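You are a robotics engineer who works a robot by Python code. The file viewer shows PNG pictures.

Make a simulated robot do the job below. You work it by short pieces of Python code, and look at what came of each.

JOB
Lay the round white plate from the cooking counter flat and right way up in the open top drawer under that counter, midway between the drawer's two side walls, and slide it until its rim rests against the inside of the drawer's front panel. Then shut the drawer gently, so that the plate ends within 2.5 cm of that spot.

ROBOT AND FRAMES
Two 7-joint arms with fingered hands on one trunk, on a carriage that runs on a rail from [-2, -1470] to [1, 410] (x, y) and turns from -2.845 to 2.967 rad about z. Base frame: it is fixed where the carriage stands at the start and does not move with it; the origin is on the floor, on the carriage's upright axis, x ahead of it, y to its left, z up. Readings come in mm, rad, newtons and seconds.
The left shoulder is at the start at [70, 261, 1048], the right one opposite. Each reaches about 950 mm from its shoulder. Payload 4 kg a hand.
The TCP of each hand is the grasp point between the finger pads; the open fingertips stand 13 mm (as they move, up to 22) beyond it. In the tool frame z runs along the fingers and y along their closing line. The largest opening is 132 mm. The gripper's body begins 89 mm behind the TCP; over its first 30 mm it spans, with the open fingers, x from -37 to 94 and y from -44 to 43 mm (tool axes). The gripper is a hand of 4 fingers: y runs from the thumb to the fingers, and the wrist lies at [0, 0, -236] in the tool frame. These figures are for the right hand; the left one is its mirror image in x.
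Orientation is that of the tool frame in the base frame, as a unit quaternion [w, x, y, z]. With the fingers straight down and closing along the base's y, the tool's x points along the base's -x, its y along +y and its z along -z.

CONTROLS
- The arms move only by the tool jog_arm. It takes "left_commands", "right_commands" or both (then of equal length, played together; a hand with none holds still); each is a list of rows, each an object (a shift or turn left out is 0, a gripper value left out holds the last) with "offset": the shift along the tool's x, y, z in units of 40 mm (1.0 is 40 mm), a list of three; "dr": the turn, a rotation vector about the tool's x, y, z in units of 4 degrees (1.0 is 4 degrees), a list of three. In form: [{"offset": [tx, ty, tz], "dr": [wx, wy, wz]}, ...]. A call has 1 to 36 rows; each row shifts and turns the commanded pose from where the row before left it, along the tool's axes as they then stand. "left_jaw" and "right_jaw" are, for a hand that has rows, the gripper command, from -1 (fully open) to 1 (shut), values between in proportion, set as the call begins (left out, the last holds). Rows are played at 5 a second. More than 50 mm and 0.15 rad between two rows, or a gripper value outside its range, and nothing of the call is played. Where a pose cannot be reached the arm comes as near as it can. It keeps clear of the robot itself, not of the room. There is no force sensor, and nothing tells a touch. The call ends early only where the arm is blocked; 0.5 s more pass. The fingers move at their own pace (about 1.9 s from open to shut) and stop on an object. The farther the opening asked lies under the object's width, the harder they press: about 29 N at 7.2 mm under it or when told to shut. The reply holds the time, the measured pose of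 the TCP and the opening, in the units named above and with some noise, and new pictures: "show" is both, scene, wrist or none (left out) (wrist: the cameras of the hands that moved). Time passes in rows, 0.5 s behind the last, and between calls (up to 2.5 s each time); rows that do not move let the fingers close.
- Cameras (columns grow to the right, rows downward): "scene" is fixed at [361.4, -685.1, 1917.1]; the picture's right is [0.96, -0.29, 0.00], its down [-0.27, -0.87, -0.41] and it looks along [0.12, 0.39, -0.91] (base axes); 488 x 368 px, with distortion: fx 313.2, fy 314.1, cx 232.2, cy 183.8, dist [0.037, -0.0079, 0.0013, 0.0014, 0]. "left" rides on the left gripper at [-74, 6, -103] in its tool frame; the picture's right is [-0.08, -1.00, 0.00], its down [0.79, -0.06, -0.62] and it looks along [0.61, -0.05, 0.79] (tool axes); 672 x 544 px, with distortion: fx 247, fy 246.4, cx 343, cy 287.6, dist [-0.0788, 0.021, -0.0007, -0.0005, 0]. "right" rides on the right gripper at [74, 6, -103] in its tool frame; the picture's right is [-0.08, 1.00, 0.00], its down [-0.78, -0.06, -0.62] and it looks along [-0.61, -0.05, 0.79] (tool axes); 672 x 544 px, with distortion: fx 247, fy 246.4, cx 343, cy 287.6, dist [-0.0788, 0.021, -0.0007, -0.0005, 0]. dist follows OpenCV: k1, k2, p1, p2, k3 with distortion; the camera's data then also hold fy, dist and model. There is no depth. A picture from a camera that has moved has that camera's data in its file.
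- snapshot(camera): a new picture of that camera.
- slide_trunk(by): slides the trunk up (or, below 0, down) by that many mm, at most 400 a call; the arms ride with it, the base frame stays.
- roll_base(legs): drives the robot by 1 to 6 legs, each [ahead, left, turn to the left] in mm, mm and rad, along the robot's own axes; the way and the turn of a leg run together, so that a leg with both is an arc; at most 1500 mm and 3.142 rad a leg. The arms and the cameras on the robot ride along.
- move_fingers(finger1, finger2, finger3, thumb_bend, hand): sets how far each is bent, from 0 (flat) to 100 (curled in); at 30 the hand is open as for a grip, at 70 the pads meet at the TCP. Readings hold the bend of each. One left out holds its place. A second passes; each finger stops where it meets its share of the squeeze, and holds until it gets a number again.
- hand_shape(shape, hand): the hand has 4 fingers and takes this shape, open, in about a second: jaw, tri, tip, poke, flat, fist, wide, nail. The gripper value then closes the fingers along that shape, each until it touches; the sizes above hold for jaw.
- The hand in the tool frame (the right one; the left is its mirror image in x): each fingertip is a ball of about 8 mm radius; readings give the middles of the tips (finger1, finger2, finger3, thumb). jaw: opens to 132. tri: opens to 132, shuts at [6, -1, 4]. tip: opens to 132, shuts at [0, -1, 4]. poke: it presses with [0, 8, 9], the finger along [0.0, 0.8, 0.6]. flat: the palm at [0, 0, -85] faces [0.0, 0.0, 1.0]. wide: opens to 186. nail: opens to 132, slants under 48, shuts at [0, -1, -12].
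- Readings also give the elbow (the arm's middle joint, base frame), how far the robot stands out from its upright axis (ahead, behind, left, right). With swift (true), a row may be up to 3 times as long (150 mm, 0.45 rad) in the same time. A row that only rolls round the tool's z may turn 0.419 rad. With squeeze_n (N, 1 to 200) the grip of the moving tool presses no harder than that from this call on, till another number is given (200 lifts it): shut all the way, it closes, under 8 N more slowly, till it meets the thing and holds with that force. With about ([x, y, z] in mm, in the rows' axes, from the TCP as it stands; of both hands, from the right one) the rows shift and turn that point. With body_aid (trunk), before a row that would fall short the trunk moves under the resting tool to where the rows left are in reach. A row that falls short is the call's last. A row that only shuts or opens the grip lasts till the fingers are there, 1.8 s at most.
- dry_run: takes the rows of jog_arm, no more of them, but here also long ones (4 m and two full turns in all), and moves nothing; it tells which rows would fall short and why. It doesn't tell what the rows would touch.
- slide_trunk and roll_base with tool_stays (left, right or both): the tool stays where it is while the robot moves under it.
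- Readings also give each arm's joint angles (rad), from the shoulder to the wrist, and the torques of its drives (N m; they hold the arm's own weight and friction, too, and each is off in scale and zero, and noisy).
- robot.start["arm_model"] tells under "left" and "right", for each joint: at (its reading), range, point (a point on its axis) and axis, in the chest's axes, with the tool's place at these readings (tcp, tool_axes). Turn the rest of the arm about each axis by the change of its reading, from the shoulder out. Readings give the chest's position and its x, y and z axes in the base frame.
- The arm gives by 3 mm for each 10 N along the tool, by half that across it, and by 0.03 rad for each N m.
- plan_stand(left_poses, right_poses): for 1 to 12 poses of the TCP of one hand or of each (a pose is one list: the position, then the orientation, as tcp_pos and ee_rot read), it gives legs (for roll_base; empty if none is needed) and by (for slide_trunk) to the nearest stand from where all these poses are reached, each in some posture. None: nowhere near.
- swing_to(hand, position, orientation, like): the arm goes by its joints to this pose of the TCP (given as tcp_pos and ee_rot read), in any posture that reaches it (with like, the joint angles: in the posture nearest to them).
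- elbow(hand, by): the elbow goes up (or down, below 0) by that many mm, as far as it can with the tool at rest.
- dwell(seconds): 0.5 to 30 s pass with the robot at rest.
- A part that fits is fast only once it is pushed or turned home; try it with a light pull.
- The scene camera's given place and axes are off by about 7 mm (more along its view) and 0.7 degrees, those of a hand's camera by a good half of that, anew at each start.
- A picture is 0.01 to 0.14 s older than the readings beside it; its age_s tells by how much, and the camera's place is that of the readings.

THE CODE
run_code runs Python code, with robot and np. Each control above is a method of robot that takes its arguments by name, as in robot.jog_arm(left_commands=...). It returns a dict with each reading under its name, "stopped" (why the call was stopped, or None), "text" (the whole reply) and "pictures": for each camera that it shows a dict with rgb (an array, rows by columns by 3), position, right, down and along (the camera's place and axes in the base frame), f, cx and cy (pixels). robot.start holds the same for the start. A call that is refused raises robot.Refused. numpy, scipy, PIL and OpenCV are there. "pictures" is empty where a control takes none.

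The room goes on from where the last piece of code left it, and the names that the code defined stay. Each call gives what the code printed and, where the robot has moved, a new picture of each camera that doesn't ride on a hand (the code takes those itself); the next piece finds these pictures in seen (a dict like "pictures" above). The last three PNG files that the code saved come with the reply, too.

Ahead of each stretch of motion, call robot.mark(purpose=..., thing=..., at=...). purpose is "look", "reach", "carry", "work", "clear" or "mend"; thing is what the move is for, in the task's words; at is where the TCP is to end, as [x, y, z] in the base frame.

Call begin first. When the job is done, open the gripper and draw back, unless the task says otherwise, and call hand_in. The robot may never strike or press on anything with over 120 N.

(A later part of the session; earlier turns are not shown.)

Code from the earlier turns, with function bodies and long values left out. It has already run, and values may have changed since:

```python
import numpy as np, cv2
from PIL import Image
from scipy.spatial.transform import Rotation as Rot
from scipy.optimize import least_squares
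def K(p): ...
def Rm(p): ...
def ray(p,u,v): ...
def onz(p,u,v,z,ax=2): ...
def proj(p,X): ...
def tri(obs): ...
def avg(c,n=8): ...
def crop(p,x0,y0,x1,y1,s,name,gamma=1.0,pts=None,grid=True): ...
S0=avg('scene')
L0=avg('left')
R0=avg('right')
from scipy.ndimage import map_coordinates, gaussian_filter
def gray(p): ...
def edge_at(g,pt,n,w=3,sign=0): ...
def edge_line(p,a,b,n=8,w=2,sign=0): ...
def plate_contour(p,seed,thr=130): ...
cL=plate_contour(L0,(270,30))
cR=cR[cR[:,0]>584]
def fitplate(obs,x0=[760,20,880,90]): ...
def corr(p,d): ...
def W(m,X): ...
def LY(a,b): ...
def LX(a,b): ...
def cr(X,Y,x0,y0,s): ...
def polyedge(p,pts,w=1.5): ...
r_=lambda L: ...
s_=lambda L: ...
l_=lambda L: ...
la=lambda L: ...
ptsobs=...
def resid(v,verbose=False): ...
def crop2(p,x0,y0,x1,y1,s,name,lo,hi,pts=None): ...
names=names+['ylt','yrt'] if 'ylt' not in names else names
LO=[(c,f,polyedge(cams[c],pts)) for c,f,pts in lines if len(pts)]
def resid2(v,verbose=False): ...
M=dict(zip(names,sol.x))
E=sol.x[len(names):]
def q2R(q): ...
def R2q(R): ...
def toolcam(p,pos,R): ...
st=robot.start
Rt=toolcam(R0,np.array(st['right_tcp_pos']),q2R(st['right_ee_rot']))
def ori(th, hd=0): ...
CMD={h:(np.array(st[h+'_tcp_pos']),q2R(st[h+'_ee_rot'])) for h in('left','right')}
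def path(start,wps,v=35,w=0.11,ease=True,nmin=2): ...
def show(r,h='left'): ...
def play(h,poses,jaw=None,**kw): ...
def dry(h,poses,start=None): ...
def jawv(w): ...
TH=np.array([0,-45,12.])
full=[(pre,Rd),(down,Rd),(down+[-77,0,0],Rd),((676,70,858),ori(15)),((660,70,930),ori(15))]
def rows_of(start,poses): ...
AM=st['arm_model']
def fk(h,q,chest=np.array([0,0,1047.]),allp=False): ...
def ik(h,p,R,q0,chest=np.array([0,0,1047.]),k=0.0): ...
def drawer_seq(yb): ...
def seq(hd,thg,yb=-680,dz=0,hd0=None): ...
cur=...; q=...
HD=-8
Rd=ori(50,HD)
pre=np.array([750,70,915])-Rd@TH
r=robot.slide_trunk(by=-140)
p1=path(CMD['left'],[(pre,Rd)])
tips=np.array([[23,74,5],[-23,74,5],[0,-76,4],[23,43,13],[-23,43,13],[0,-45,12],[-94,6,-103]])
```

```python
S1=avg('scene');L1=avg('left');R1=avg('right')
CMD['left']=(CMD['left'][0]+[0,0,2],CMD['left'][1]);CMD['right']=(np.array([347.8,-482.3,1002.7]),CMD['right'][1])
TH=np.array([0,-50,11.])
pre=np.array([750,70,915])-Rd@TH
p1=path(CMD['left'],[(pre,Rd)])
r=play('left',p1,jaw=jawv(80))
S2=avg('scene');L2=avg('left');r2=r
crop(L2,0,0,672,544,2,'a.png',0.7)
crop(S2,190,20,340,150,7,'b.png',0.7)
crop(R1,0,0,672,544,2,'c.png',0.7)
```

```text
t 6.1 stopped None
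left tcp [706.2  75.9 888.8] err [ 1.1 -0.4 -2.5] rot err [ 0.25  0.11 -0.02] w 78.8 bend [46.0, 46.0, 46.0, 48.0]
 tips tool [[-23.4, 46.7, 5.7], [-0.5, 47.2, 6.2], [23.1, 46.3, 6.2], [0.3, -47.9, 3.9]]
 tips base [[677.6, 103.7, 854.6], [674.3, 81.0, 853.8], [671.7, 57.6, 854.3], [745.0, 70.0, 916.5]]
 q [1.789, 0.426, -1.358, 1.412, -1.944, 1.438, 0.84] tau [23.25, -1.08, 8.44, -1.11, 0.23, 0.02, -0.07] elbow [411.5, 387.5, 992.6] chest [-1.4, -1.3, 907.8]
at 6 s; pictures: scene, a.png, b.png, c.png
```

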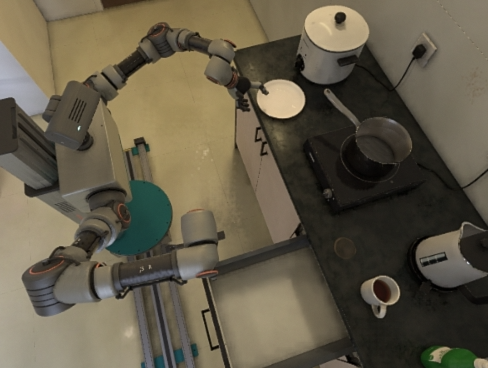

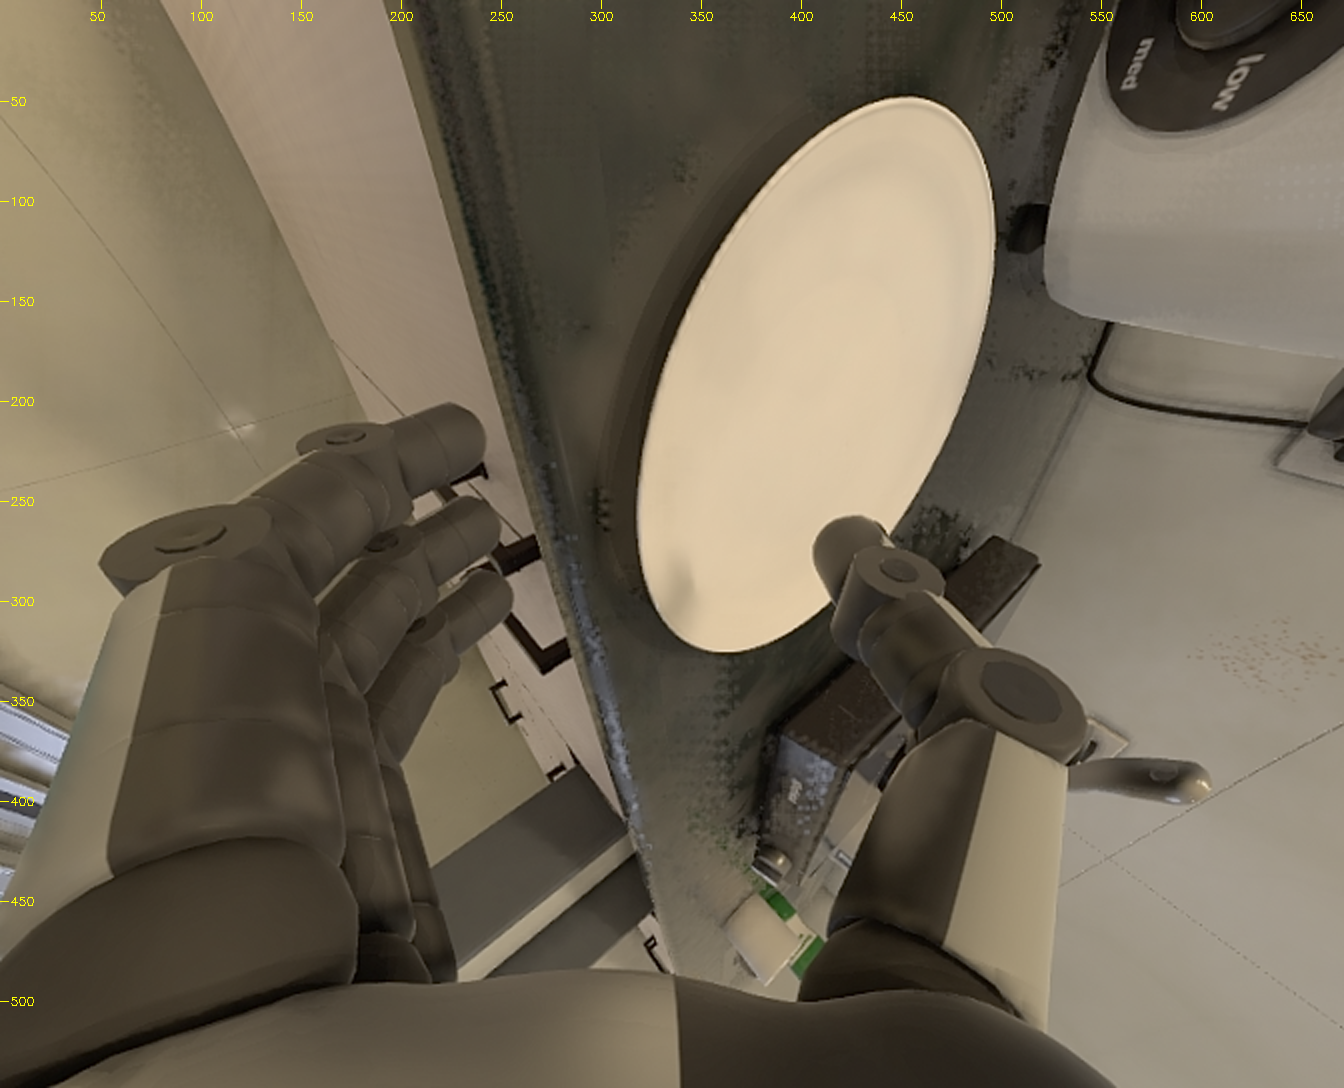

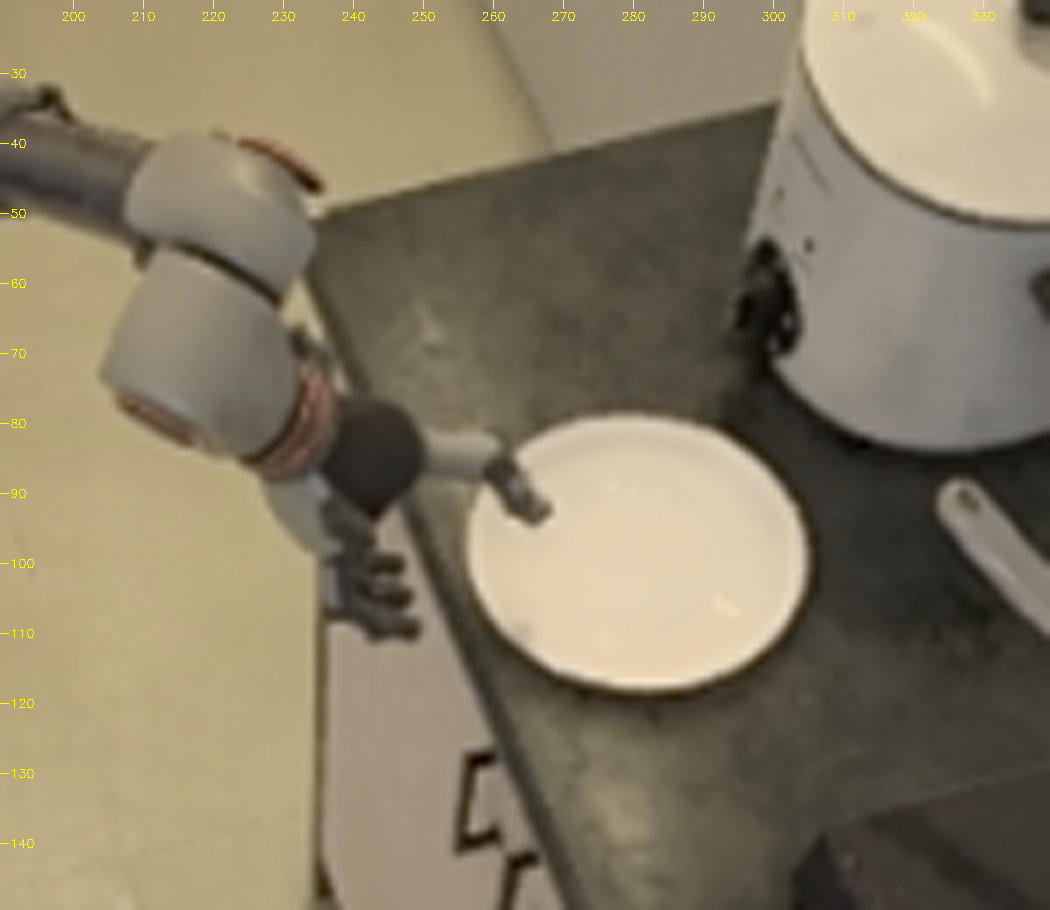

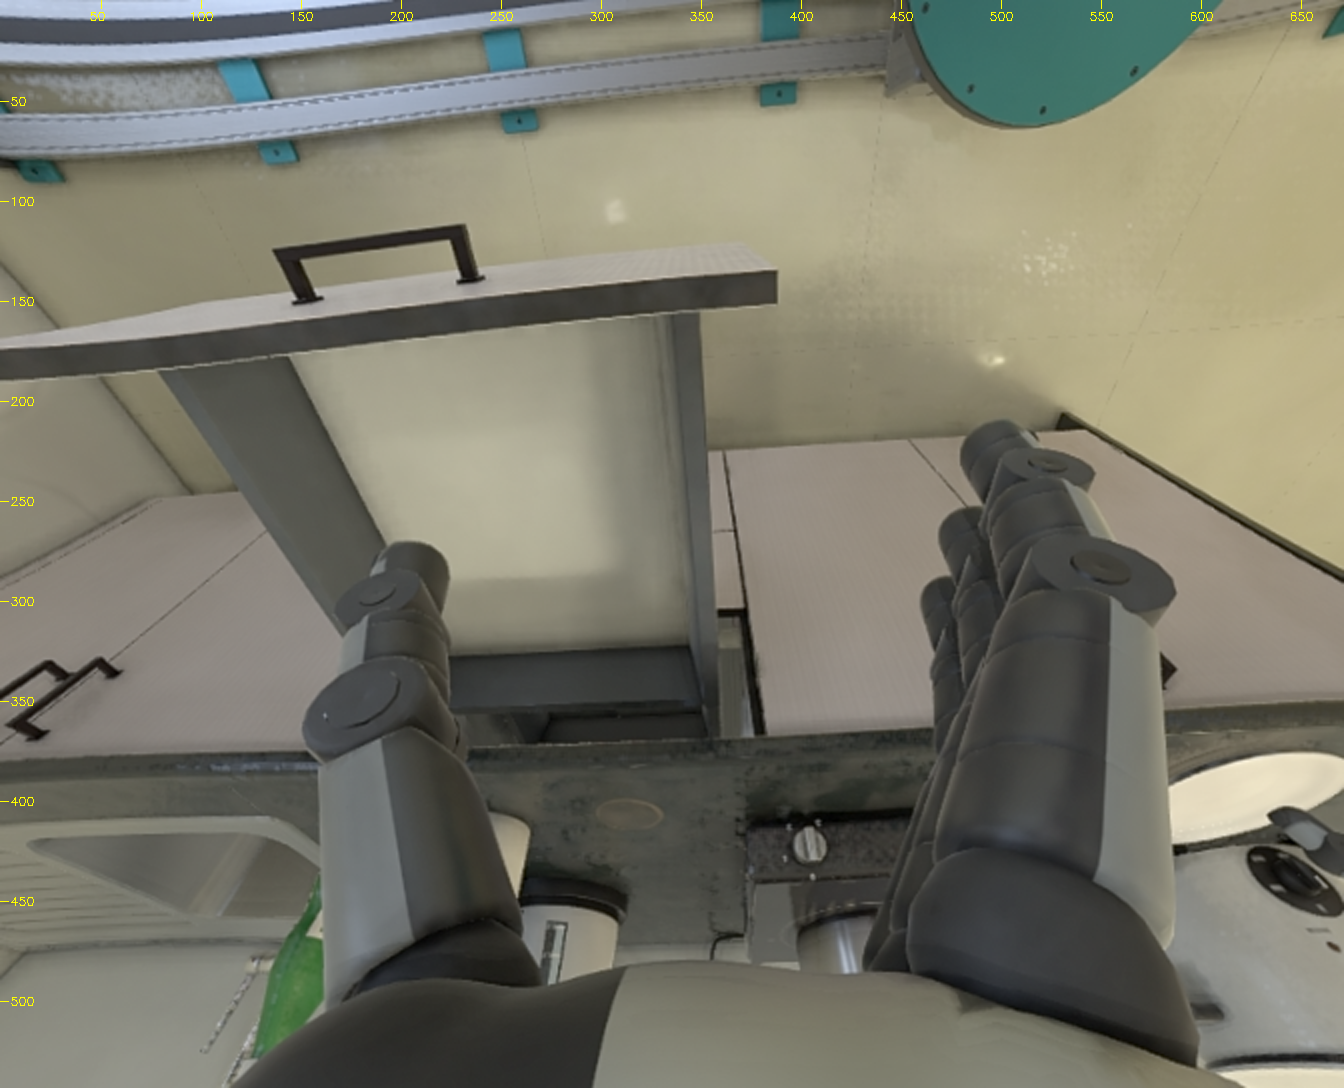

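```python
Lt2=toolcam(L2,np.array(r2['left_tcp_pos']),q2R(r2['left_ee_rot']))
Lt0=toolcam(L0,np.array(st['left_tcp_pos']),q2R(st['left_ee_rot']))
print(Lt2['position'],Lt0['position'])
for nm,cam,L in[('open',Lt0,[('t1',(1003,682),-10.5),('t2',(987,573),-9.5),('f1',(186,535),-33.5),('f2',(266,436),-32.5)]),
 ('79',Lt2,[('t1',(1022,689),-10.5),('t2',(897,570),-9.5),('f1',(189,534),-33.5),('f2',(346,436),-32.5),('m2',(382,542),-9.5)])]:
    print(nm,[(n,onz(cam,u/2-.25,v/2-.25,x,0).round(1).tolist()) for n,(u,v),x in L])
crop(L2,20,170,580,520,2,'a.png',0.7,pts=proj(Lt2,r2['left_fingertips']))
cL2=plate_contour(L2,(400,150),125)
cL2=cL2[~((cL2[:,0]>402)&(cL2[:,0]<452)&(cL2[:,1]>250))]
for z in(864,867,870,873,876):
    X=np.array([onz(L2,u,v,z) for u,v in cL2]); s=least_squares(lambda x:np.hypot(X[:,0]-x[0],X[:,1]-x[1])-x[2],[760,20,90]); print(z,s.x.round(1),np.std(s.fun).round(2))
print(fitplate([(L0,cL,1),(L2,cL2,1)]))
crop2(L2,300,30,520,340,4,'b.png',150,225)
crop(L1,0,0,672,300,2,'c.png',0.7)
```

```text
[ -75.33913538    7.4999957  -103.95506118] [ -74.1           4.39359101 -103.20899359]
open [('t1', [-10.5, -57.9, -47.3]), ('t2', [-9.5, -72.8, -12.3]), ('f1', [-33.5, 71.0, -49.0]), ('f2', [-32.5, 84.4, -13.5])]
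79 [('t1', [-10.5, -59.0, -48.5]), ('t2', [-9.5, -47.6, -12.5]), ('f1', [-33.5, 76.0, -47.6]), ('f2', [-32.5, 74.3, -9.2]), ('m2', [-9.5, 71.1, -13.9])]
864 [809.5  63.4 104.5] 0.35
867 [804.6  66.3 101.4] 0.34
870 [799.7  69.2  98.3] 0.33
873 [794.7  72.1  95.1] 0.32
876 [789.8  75.   92. ] 0.31
(array([809.00507152,  68.16571521, 865.75230643, 100.21095355]), np.float64(4.155364346712248))
at 6 s; pictures: a.png, b.png, c.png
```

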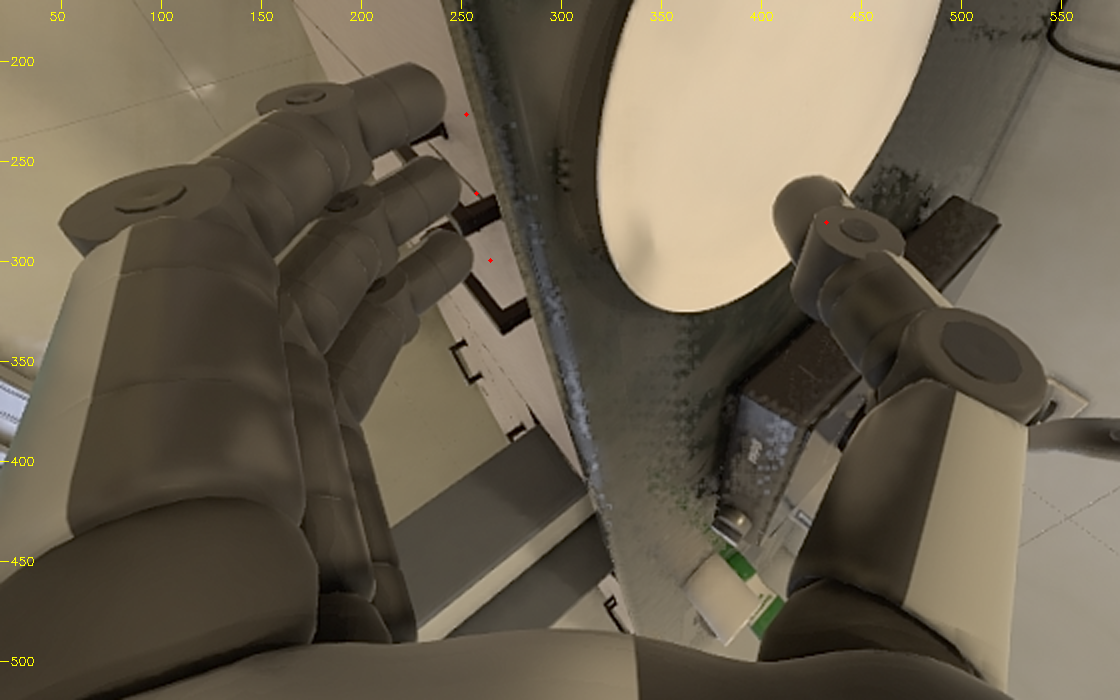

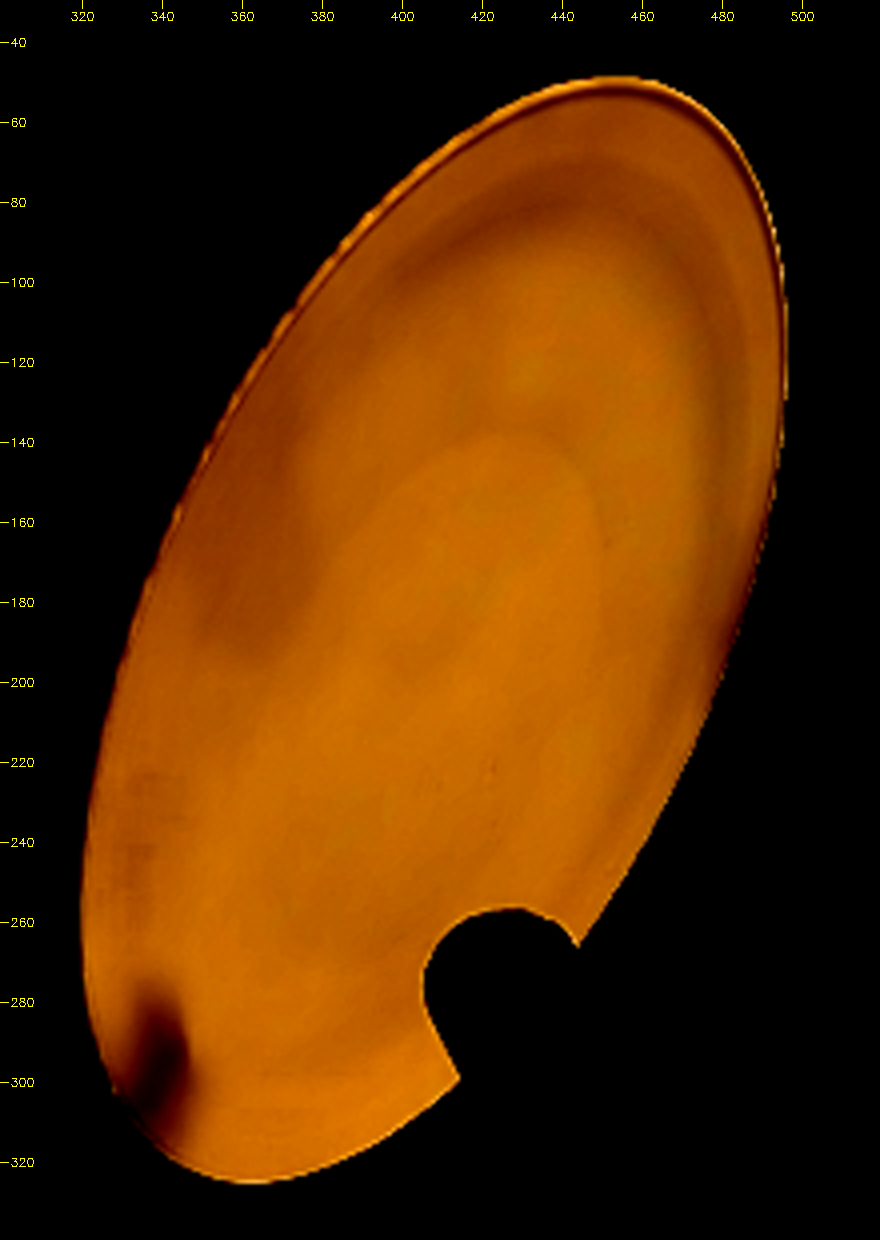

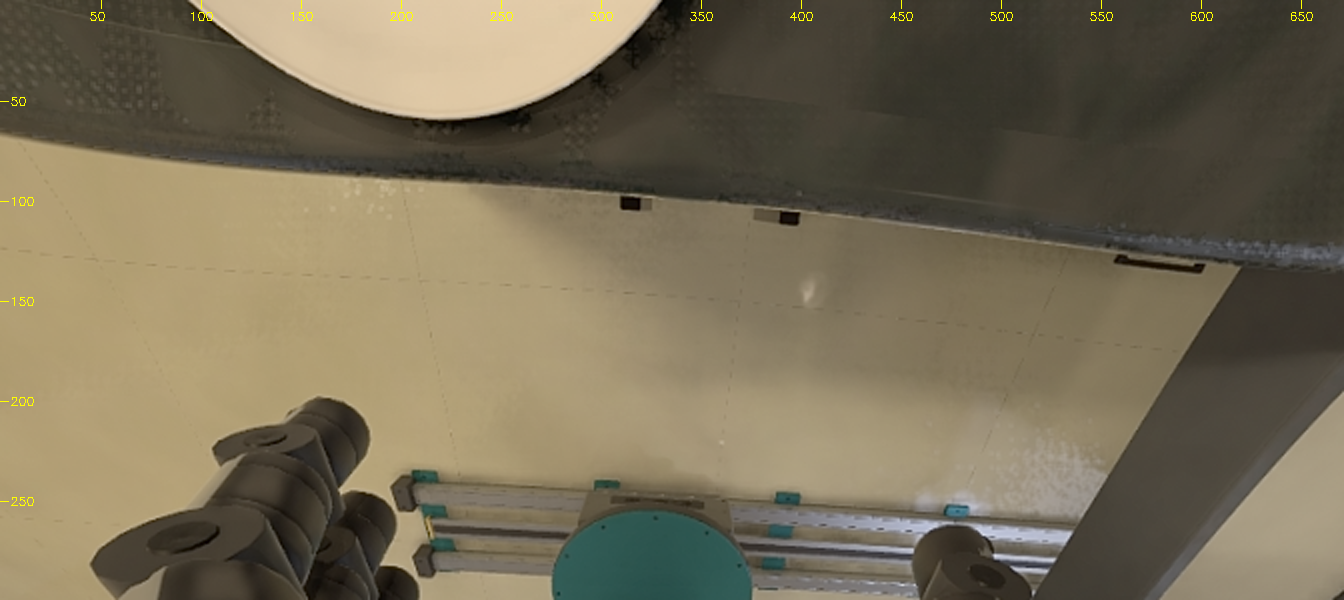

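```python
crop(L2,185,185,285,315,9,'a.png',0.6,pts=proj(Lt2,r2['left_fingertips']))
crop(L0,120,185,230,315,9,'b.png',0.6,pts=proj(Lt0,st['left_fingertips']))
im1=Image.open('a.png');im2=Image.open('b.png');W_=Image.new('RGB',(im1.width+im2.width,im1.height));W_.paste(im1,(0,0));W_.paste(im2,(im1.width,0));W_.save('a.png')
crop(L2,390,240,490,330,9,'b.png',0.6,pts=proj(Lt2,r2['left_fingertips']))
crop(L0,440,240,540,330,9,'c.png',0.6,pts=proj(Lt0,st['left_fingertips']))
```

```text
at 6 s; pictures: a.png, b.png, c.png
```

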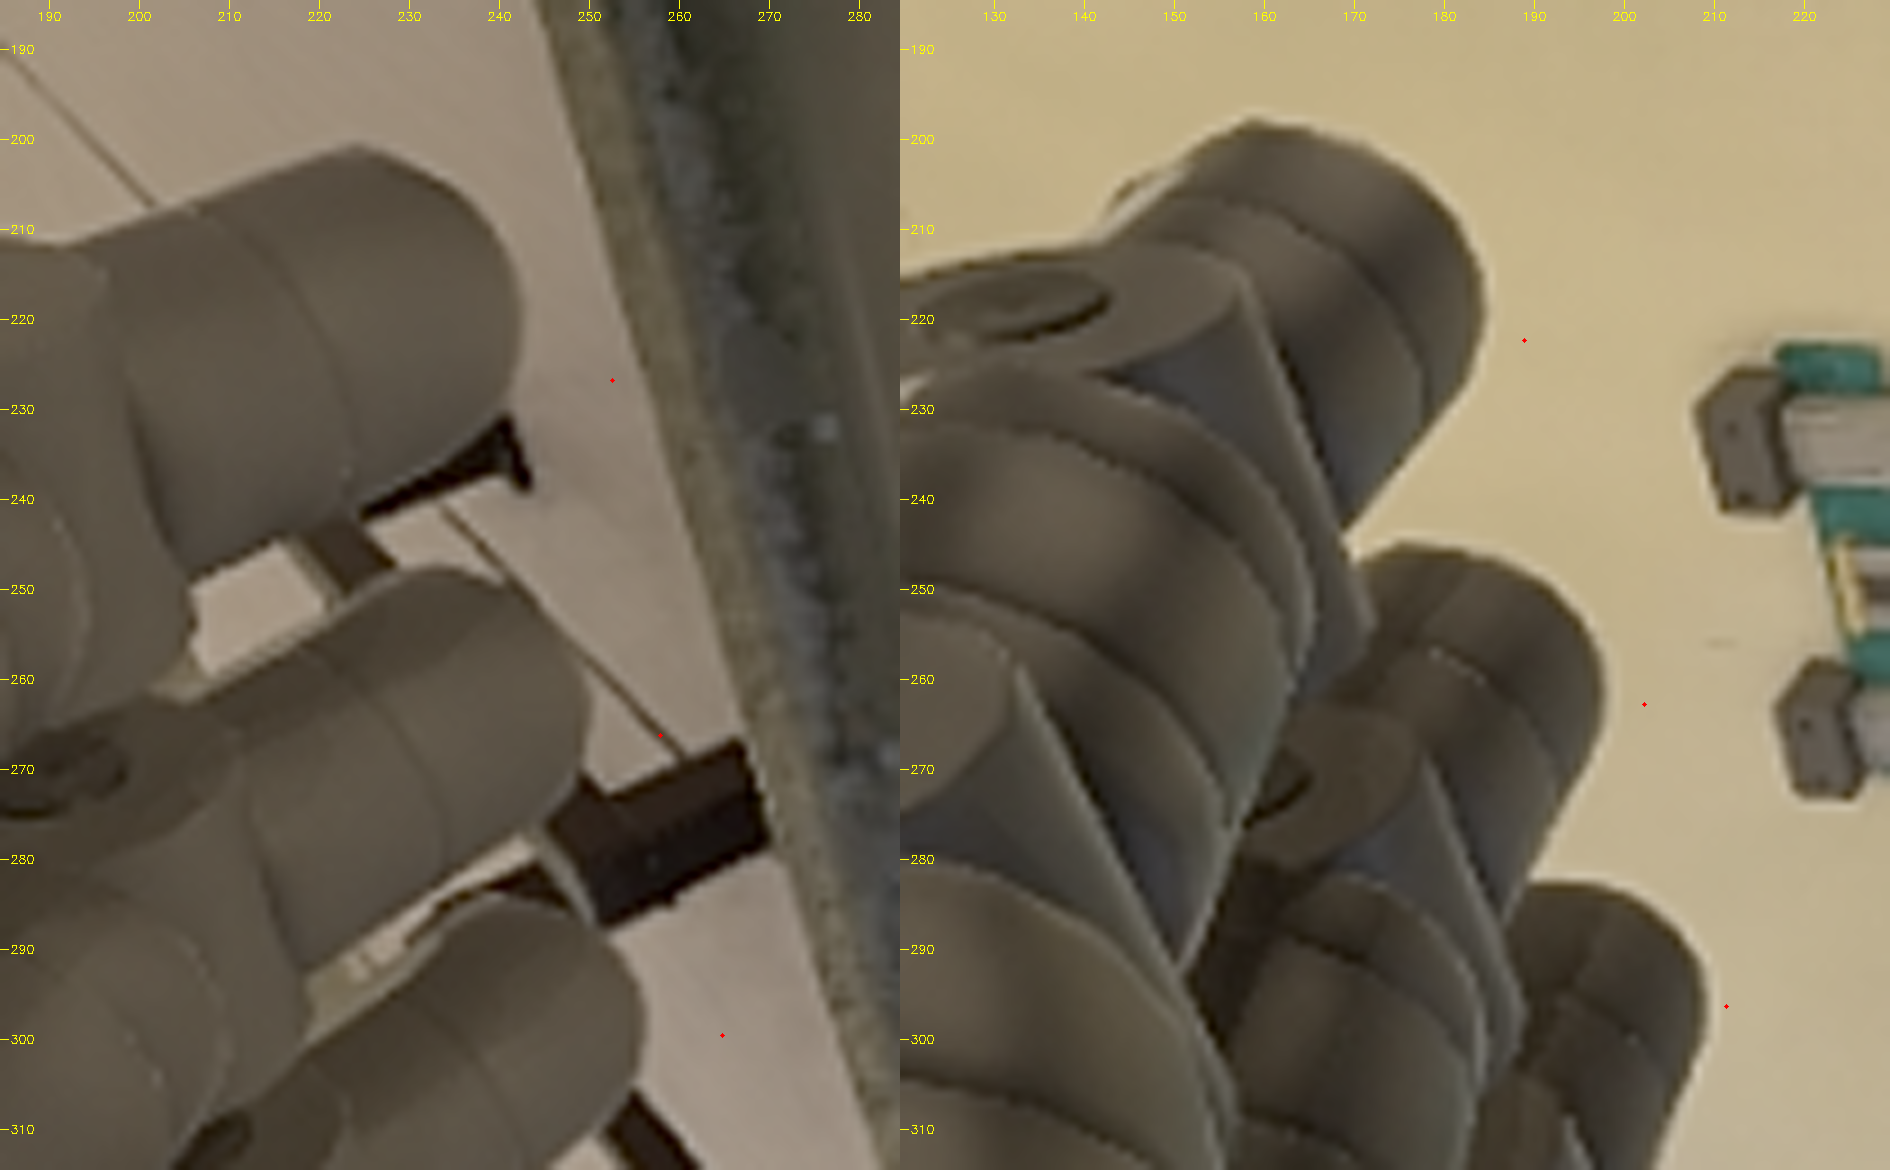

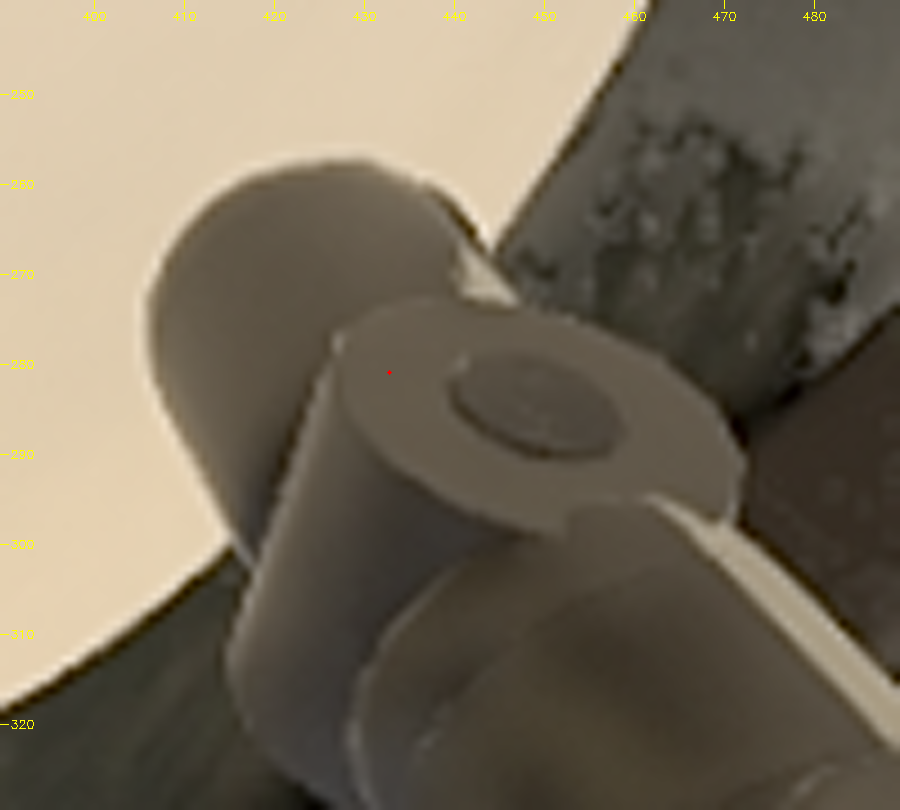

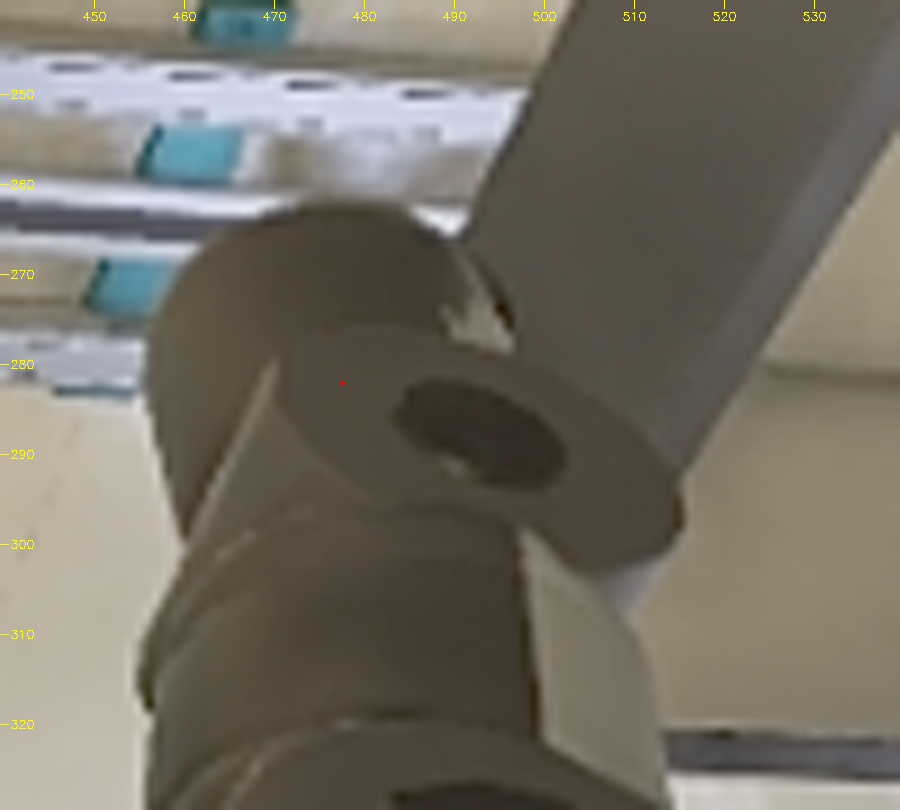

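```python
NOM={'left':dict(position=np.array([-74.,6,-103])),'right':dict(position=np.array([74.,6,-103]))}
# tool frame of a picture follows from the camera's given axes
for h,t in(('left',Lt0),('right',Rt)):
    NOM[h]['R']=Rm(t)
NOM['left']['R']=(np.array(L0['right'])*[-1,1,-1],np.array(L0['down'])*[-1,1,-1],np.array(L0['along'])*[-1,1,-1])
a=np.array([0.6155,-0.048,0.7867]);a/=np.linalg.norm(a);rr=np.array([-0.0778,-0.997,0]);rr-=a*(a@rr);rr/=np.linalg.norm(rr)
NOM['left']['R']=np.array([rr,np.cross(a,rr),a]).T
a=a*[-1,1,1];rr=rr*[1,-1,1];NOM['right']['R']=np.array([rr,np.cross(a,rr),a]).T
print(NOM)
def toolpose(p,h):
    U,_,Vt=np.linalg.svd(Rm(p));R=U@Vt@NOM[h]['R'].T;return np.array(p['position'])-R@NOM[h]['position'],R
def mkcam(p,h,mount,pose=None,dp=np.zeros(6)):
    pos,R=toolpose(p,h) if pose is None else pose
    R=Rot.from_rotvec(dp[3:]).as_matrix()@R;pos=pos+dp[:3]
    q=dict(p);Rc_=R@Rot.from_rotvec(mount[3:]).as_matrix()@NOM[h]['R'];q['position']=pos+R@(NOM[h]['position']+mount[:3]);q['right'],q['down'],q['along']=Rc_.T;return q
def nrm(p,pts):
    x=cv2.undistortPointsIter(np.array(pts,float).reshape(-1,1,2),K(p),np.array(p['dist'],float),None,None,(3,100,1e-10))[:,0]
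    return np.c_[x,np.ones(len(x))]
def rays(c,n): d=n@Rm(c).T;return d/np.linalg.norm(d,axis=1)[:,None]
cL1=plate_contour(L1,(220,20));cR1=plate_contour(R1,(630,395));cR1=cR1[(cR1[:,0]>589)&~((cR1[:,0]>628)&(cR1[:,1]>398))]
cS1=plate_contour(S1,(280,98))
PIC={'S':(S0,None),'L':(L0,'left'),'R':(R0,'right'),'L1':(L1,'left'),'R1':(R1,'right'),'L2':(L2,'left')}
h2=lambda L:[(X/2-.25,Y/2-.25) for X,Y in L]
lines2=[('L1',LY('xc','zc'),h2([(60,143),(300,172),(560,189),(900,221),(1100,247)])),
('R1',LY('xo','zp'),h2([(60,342),(250,318),(500,292),(740,273)])),('R1',LY('xi','zp'),h2([(60,374),(420,340),(600,318),(750,304)])),
('R1',LX('yri','zf'),h2([(300,377),(340,457),(375,527)])),('R1',LX('yro','zw'),h2([(175,394),(220,460),(300,576)])),('R1',LX('ylo','zw'),h2([(701,335),(706,420)])),('R1',LY('xb','zf'),h2([(480,655),(570,651),(660,647)])),
('R1',LY('xc','zcb'),h2([(100,756),(280,751),(800,733),(900,728),(1230,706)])),('R',LY('xc','zcb'),h2([(100,670),(280,660),(800,633),(900,627),(1230,605)])),
('L2',LY('xc','zcb'),h2([(393,30),(432,170),(484,340),(533,520),(596,720)])),
]
LO2=LO+[(c,f,polyedge(PIC[c][0],pts,2.5)) for c,f,pts in lines2]
LN=[(c,f,nrm(PIC[c][0],pts)) for c,f,pts in LO2]
PL=[(c,nrm(PIC[c][0],cc),sg) for c,cc,sg in(('S',cS1[::3],.5),('L',cL[::6],.4),('R',cR[::3],.5),('L1',cL1[::8],.4),('R1',cR1[::5],.5),('L2',cL2[::8],.4))]
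a9=lambda L:[cr(X,Y,185,185,9) for X,Y in L];b9=lambda L:[cr(X-900,Y,120,185,9) for X,Y in L];rb=lambda L:[cr(X,Y,420,190,4) for X,Y in L];ra=lambda L:[cr(X,Y,120,240,4) for X,Y in L]
tipsO=np.array([[-23,74,5],[0,74,5],[23,74,5],[0,-76,4.]]);tips2=np.array([[-23,46.7,6],[0,46.7,6],[23,46.7,6],[0,-47.9,4]])
TIP=[('left',tipsO[0],b9([(1350,143),(1450,205),(1485,300),(1462,385)])),('left',tipsO[1],b9([(1470,552),(1570,612),(1605,690)])),('left',tipsO[2],b9([(1600,887),(1680,940),(1705,1010)])),
('left',tipsO[3],[cr(X,Y,440,240,9) for X,Y in[(330,203),(215,243),(150,335)]]),
('left',tips2[0],a9([(440,180),(505,245),(523,320),(500,410)])),('left',tips2[1],a9([(505,588),(575,665),(588,740)])),('left',tips2[2],a9([(560,905),(630,970),(643,1030)])),
('left',tips2[3],[cr(X,Y,390,240,9) for X,Y in[(320,160),(210,208),(148,310)]]),
('right',tipsO[0]*[-1,1,1],rb([(300,85),(255,122),(240,170)])),('right',tipsO[1],rb([(255,257),(210,285),(198,325)])),('right',tipsO[2]*[-1,1,1],rb([(205,395),(170,418),(161,452)])),('right',tipsO[3],ra([(320,122),(385,140),(418,190)]))]
TN=[(h,c,nrm(L0,pts)) for h,c,pts in TIP]
HUB=[((-10.5,-58,-49),(1003,682),(362,701)),((-9.5,-73,-16),(987,573),(372,595)),((-33.5,62,-51),(186,535),(1101,567)),((-32.5,75,-18),(266,436),(1046,463))]
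nM=len(names);I3=(np.zeros(3),np.eye(3))
def unpack(v):
    m=dict(zip(names,v));e=v[nM:];mt={'left':e[6:12],'right':e[12:18]}
    C={'S':corr(S0,e[0:6])}
    for i,k in enumerate(['L','R','L1','R1','L2']): C[k]=mkcam(PIC[k][0],PIC[k][1],mt[PIC[k][1]],dp=e[20+6*i:26+6*i])
    return m,e,mt,C
def res3(v,vb=False):
    m,e,mt,C=unpack(v);r=[]
    for c,f,n_ in LN:
        a,b=f(m);p=C[c];n=np.cross(a-p['position'],b-a);n/=np.linalg.norm(n);rr=rays(p,n_)@n*p['f'];r+=list(rr/.5)
        if vb and np.abs(rr).max()>.7:print(c,rr.round(1))
    for c,f,uv in ptsobs: r+=list((proj(C[c],f(m))[0]-uv)/.6)
    for c,n_,sg in PL:
        p=C[c];d=rays(p,n_);t=(m['pz']-p['position'][2])/d[:,2];X=p['position']+d*t[:,None]
        rad=X[:,:2]-[m['px'],m['py']];nr=np.linalg.norm(rad,axis=1);u=rad/nr[:,None];tg=np.c_[-u[:,1],u[:,0],0*nr]
        nn=np.cross(d,tg);nn/=np.linalg.norm(nn,axis=1)[:,None]
        rr=((nr-m['pr'])*np.abs((nn[:,:2]*u).sum(1))-2.0*(1-np.abs((nn[:,:2]*u).sum(1))))/t*p['f'];r+=list(rr/sg)
        if vb:print('plate',c,rr.mean().round(2),rr.std().round(2))
    for c,uv in(('S',(344.5,247.6)),('R',(318.5,354.3)),('R1',(314.3,407.3))): r+=list((proj(C[c],[e[18],e[19],m['zc']])[0]-uv)/0.5)
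    T={h:mkcam(L0,h,mt[h],I3) for h in mt};rt=e[50]
    for h,c,n_ in TN:
        d=rays(T[h],n_);rr=np.linalg.norm(np.cross(d,c-T[h]['position']),axis=1)-rt;r+=list(rr/1.5)
        if vb:print('tip',h,c,rr.round(1))
    for i,(X0,ul,ur) in enumerate(HUB):
        X=e[51+3*i:54+3*i];rr=np.r_[proj(T['left'],X)[0]-h2([ul])[0],proj(T['right'],X*[-1,1,1])[0]-h2([ur])[0]];r+=list(rr/2)+[(X[0]-X0[0])/1.5]
        if vb:print('hub',X.round(1),rr.round(1))
    r+=list(e[0:3]/7)+list(e[3:6]/0.01)+[(rt-8)/1]
    for h in mt:r+=list(mt[h][:3]/4.5)+list(mt[h][3:]/0.006)
    for i in range(5):r+=list(e[20+6*i:23+6*i]/1.0)+list(e[23+6*i:26+6*i]/0.003)
    r+=[((m['yli']-m['ylo'])+(m['yri']-m['yro']))/0.5,((m['yli']+m['yri'])-(m['ypl']+m['ypr']))/2,((m['yli']+m['yri'])-(m['hyl']+m['hyr']))/3,((m['ylt']-m['ylo'])+(m['yrt']-m['yro']))/0.5]
    return np.array(r)
v0=np.r_[[M[k] for k in names],E[:6],np.zeros(12),E[18:20],np.zeros(30),8,np.ravel([x[0] for x in HUB])]
xs=np.r_[[0.01 if k=='yaw' else 5 for k in names],[5,5,5,.01,.01,.01]*3,5,5,[1,1,1,.003,.003,.003]*5,1,[2]*12]
sol=least_squares(res3,v0,x_scale=xs,loss='soft_l1',max_nfev=40)
M,e3,MT,C3=unpack(sol.x);sd=np.sqrt(np.diag(np.linalg.pinv(sol.jac.T@sol.jac)))
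print(' '.join(f"{k}={M[k]:.3f}±{s:.1f}" for k,s in zip(names,sd)));print(e3[:6].round(4),{h:MT[h].round(4) for h in MT},e3[20:50].reshape(5,6).round(3),e3[50]);res3(sol.x,True);
TL=mkcam(L0,'left',MT['left'],I3)
for nm,L in[('open',[('t1',(1003,682),-10.5),('t2',(987,573),-9.5),('f1',(186,535),-33.5),('f2',(266,436),-32.5)]),
 ('79',[('t1',(1022,689),-10.5),('t2',(897,570),-9.5),('f1',(189,534),-33.5),('f2',(346,436),-32.5),('m2',(382,542),-9.5)])]:
    print(nm,[(n,onz(TL,u/2-.25,v/2-.25,x,0).round(1).tolist()) for n,(u,v),x in L])
```

```text
{'left': {'position': array([ -74.,    6., -103.]), 'R': array([[-7.77791924e-02,  7.84299517e-01,  6.15487340e-01],
       [-9.96970610e-01, -6.12021087e-02, -4.79990127e-02],
       [ 2.35206351e-05, -6.17356113e-01,  7.86683818e-01]])}, 'right': {'position': array([  74.,    6., -103.]), 'R': array([[-7.77791924e-02, -7.84301775e-01, -6.15487340e-01],
       [ 9.96970610e-01, -6.11731554e-02, -4.79990127e-02],
       [ 2.35206351e-05, -6.17356113e-01,  7.86683818e-01]])}}
xo=304.691±1.5 xi=320.876±1.4 zp=811.606±2.2 ypl=-434.730±1.1 ypr=-930.004±2.9 yli=-511.043±1.4 ylo=-475.286±1.0 yri=-855.514±2.2 yro=-891.211±2.4 zw=728.024±2.2 zf=635.036±2.7 xb=759.115±3.1 xc=696.557±1.5 zc=849.882±2.6 yaw=-0.001±0.0 px=812.302±1.1 py=61.164±0.9 pz=869.404±1.4 pr=99.989±0.5 zcb=826.870±1.6 hx=275.010±1.7 hz=734.208±4.2 hyl=-624.204±1.7 hyr=-742.133±2.3 ylt=-493.985±1.2 yrt=-872.561±2.2
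[ 3.6150e-01 -7.9334e+00  2.8989e+00 -4.4000e-03  1.0000e-04 -7.9000e-03] {'left': array([ 5.5167e+00, -7.8063e+00,  5.0800e+00,  6.9000e-03, -4.2000e-03,
        2.8000e-03]), 'right': array([ 1.3932e+00, -1.5194e+00,  3.1313e+00, -7.0000e-04, -3.2000e-03,
       -6.0000e-04])} [[ 0.044  0.614  0.27   0.006 -0.001 -0.001]
 [-0.16   0.06   0.724 -0.     0.     0.   ]
 [-0.318 -0.191 -0.07   0.    -0.    -0.001]
 [ 0.469  0.144 -0.411  0.    -0.001 -0.   ]
 [-0.016 -0.477 -0.506 -0.003 -0.003  0.002]] 7.990487545791897
R [ 0.9  0.7 -0.4]
L [-0.1  0.2  0.7]
R [-1.7  0.1 -0. ]
R1 [-0.4  1.2 -0.1  0. ]
R1 [0.  0.2 0.8 0.6 0.4]
plate S -0.04 0.17
plate L -0.02 0.05
plate R -0.1 0.07
plate L1 -0.05 0.06
plate R1 -0.29 0.11
plate L2 0.03 0.2
tip left [-23.  74.   5.] [-0.3  0.3  0.3  0.3]
tip left [ 0. 74.  5.] [-0.5 -0.2  0.2]
tip left [23. 74.  5.] [-0.6 -0.3  0.1]
tip left [  0. -76.   4.] [0.7 0.1 0.5]
tip left [-23.   46.7   6. ] [-0.6 -0.4 -0.5 -0.1]
tip left [ 0.  46.7  6. ] [-1.  -0.9 -0.3]
tip left [23.  46.7  6. ] [-0.7 -0.8 -0.6]
tip left [  0.  -47.9   4. ] [ 1.3 -0.  -0.1]
tip right [23. 74.  5.] [0.  0.1 0.8]
tip right [ 0. 74.  5.] [-0.4  0.1  0.6]
tip right [-23.  74.   5.] [-0.2  0.3  0.6]
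tip right [  0. -76.   4.] [1.7 0.2 0.9]
hub [-10.5 -58.4 -47.4] [-0.8  0.5 -0.9 -0.5]
hub [ -9.6 -72.7 -15.8] [ 0.6  0.8  0.7 -0.8]
hub [-33.   56.9 -49.6] [-0.8 -0.  -1.  -0.2]
hub [-32.5  67.9 -18.5] [ 0.1 -0.2  0.1  0.2]
open [('t1', [-10.5, -58.8, -47.2]), ('t2', [-9.5, -72.9, -15.1]), ('f1', [-33.5, 55.9, -50.3]), ('f2', [-32.5, 67.8, -18.7])]
79 [('t1', [-10.5, -61.5, -48.6]), ('t2', [-9.5, -51.7, -16.0]), ('f1', [-33.5, 55.7, -50.1]), ('f2', [-32.5, 54.4, -17.2]), ('m2', [-9.5, 55.2, -16.3])]
at 6 s; pictures: none, as the robot has not moved
```

```python
c2=C3['L2']
def ringfit(pts):
    def f(x): return [np.hypot(*(onz(c2,u,v,x[1])[:2]-[M['px'],M['py']]))-x[0] for u,v in pts]
    s=least_squares(f,[70,860]);return s.x.round(1),s.fun.round(1)
print(ringfit([(385,172),(400,148),(425,137),(445,148),(450,180),(446,215)]))
print(ringfit([(400,92),(420,76),(445,69),(470,82),(483,110),(486,140)]))
print(ringfit([(405,101),(425,86),(447,81),(467,96),(478,130),(477,175),(468,215)]))
print(ringfit([(405,110),(440,91),(465,108),(474,140),(472,180)]))
g=gray(L2);hp=gaussian_filter(g,1.0)-gaussian_filter(np.where(g>150,g,190),8)
q=dict(L2);q['rgb']=np.repeat(np.clip(128+hp*25,0,255)[...,None],3,2)
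crop(q,300,30,520,340,4,'a.png')
```

```text
(array([ 56.1, 858.8]), array([-0.4,  2.7,  0. , -2.5, -4.6,  4.8]))
(array([ 91.4, 866.2]), array([ 0. ,  0.6,  0.3, -1.1, -1. ,  1.1]))
(array([ 85.1, 867.8]), array([ 1.7,  2. ,  1.2, -2.4, -5.8, -3.4,  6.7]))
(array([ 80.2, 864.1]), array([ 0.1,  1.3, -1.2, -1.9,  1.7]))
at 6 s; pictures: a.png
```

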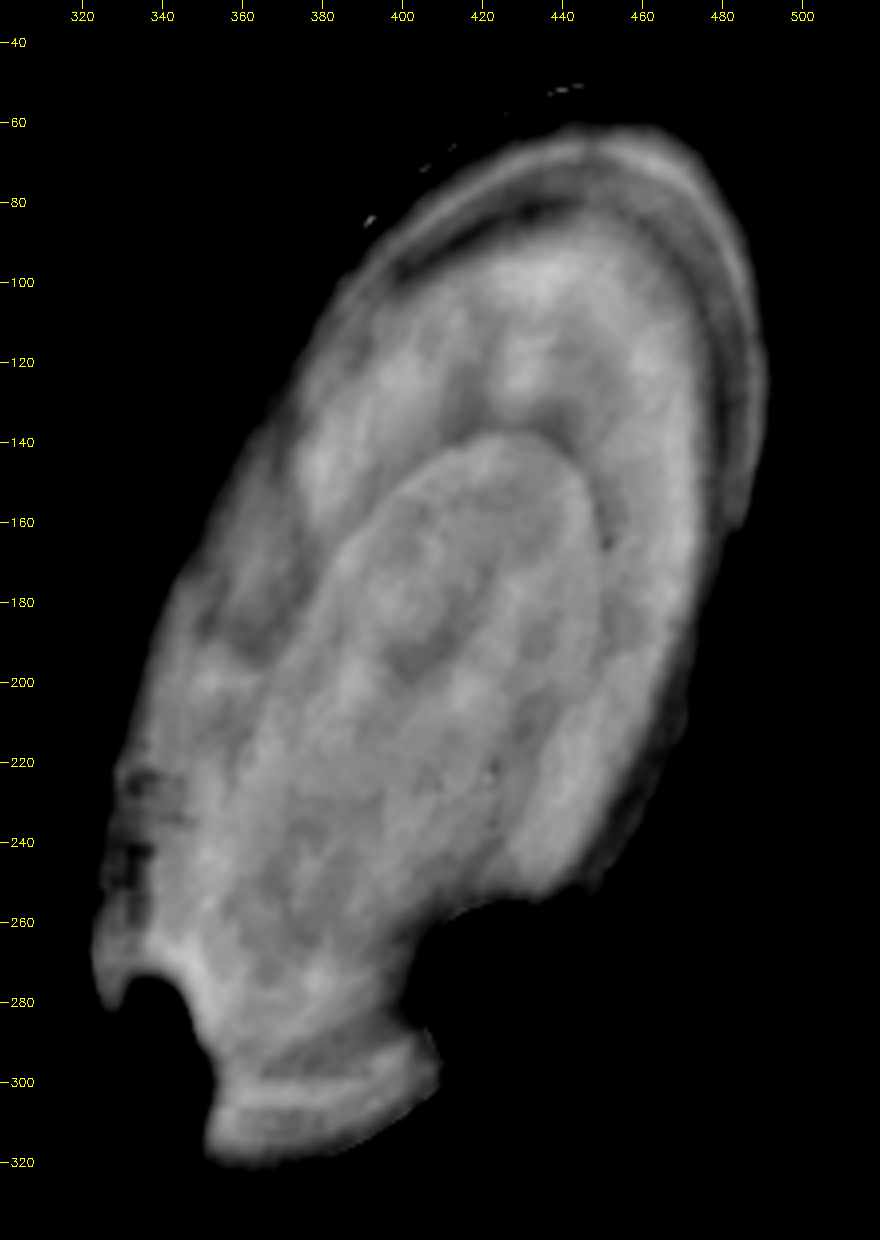

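```python
print(ringfit([(357,225),(368,198),(384,168),(400,149),(425,137),(442,145),(449,175),(446,200)]))
pc,Rcam=toolpose(L2,'left');print(pc,r2['left_tcp_pos'],CMD['left'][0])
cur=(pc+np.array(r2['left_tcp_pos']))/2
CMD['left']=(cur,Rd)
TH=np.array([0,-47.9,3.9]);print('thumb',cur+Rd@TH)
down=np.array([746,61.3,866.5])-Rd@TH
end=np.array([674,61.3,866.5])-Rd@TH
robot.mark(purpose='reach',thing='round white plate',at=[float(a) for a in down])
r=play('left',path(CMD['left'],[(down,Rd)],v=14))
def lcam(p): return mkcam(p,'left',MT['left'])
L3=avg('left',4);r3=r
crop(L3,0,0,672,544,2,'a.png',0.7)
c3=lcam(L3)
ang=np.linspace(0,2*np.pi,40);circ=lambda c,r_=100:np.c_[c[0]+r_*np.cos(ang),c[1]+r_*np.sin(ang),0*ang+c[2]]
crop(L3,250,0,600,400,3,'a.png',0.8,pts=proj(c3,circ([M['px'],M['py'],M['pz']])))
```

```text
(array([ 55.8, 855.4]), array([ 2.9, -0.7, -0.9, -0.4, -0.5, -0.6, -0.9,  1.3]))
[704.77612544  77.6294817  888.51296254] [706.2, 75.9, 888.8] [705.06867994  76.31468522 891.28710839]
thumb [744.30696762  71.30909955 916.45843445]
t 7.6 stopped None
left tcp [707.6  66.7 839.2] err [ 0.4 -0.1  0.5] rot err [ 0.25  0.11 -0.02] w 78.8 bend [46.0, 46.0, 46.0, 48.0]
 tips tool [[-23.4, 46.7, 5.7], [-0.5, 47.2, 6.2], [23.1, 46.3, 6.2], [0.3, -47.9, 3.9]]
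 tips base [[679.0, 94.5, 805.0], [675.7, 71.8, 804.2], [673.1, 48.4, 804.7], [746.4, 60.8, 866.9]]
 q [1.723, 0.419, -1.391, 1.452, -2.007, 1.389, 0.897] tau [23.46, -1.38, 8.22, -0.46, 0.16, -0.06, -0.03] elbow [416.9, 384.7, 967.8] chest [-1.4, -1.2, 907.8]
at 8 s; pictures: scene, a.png
```

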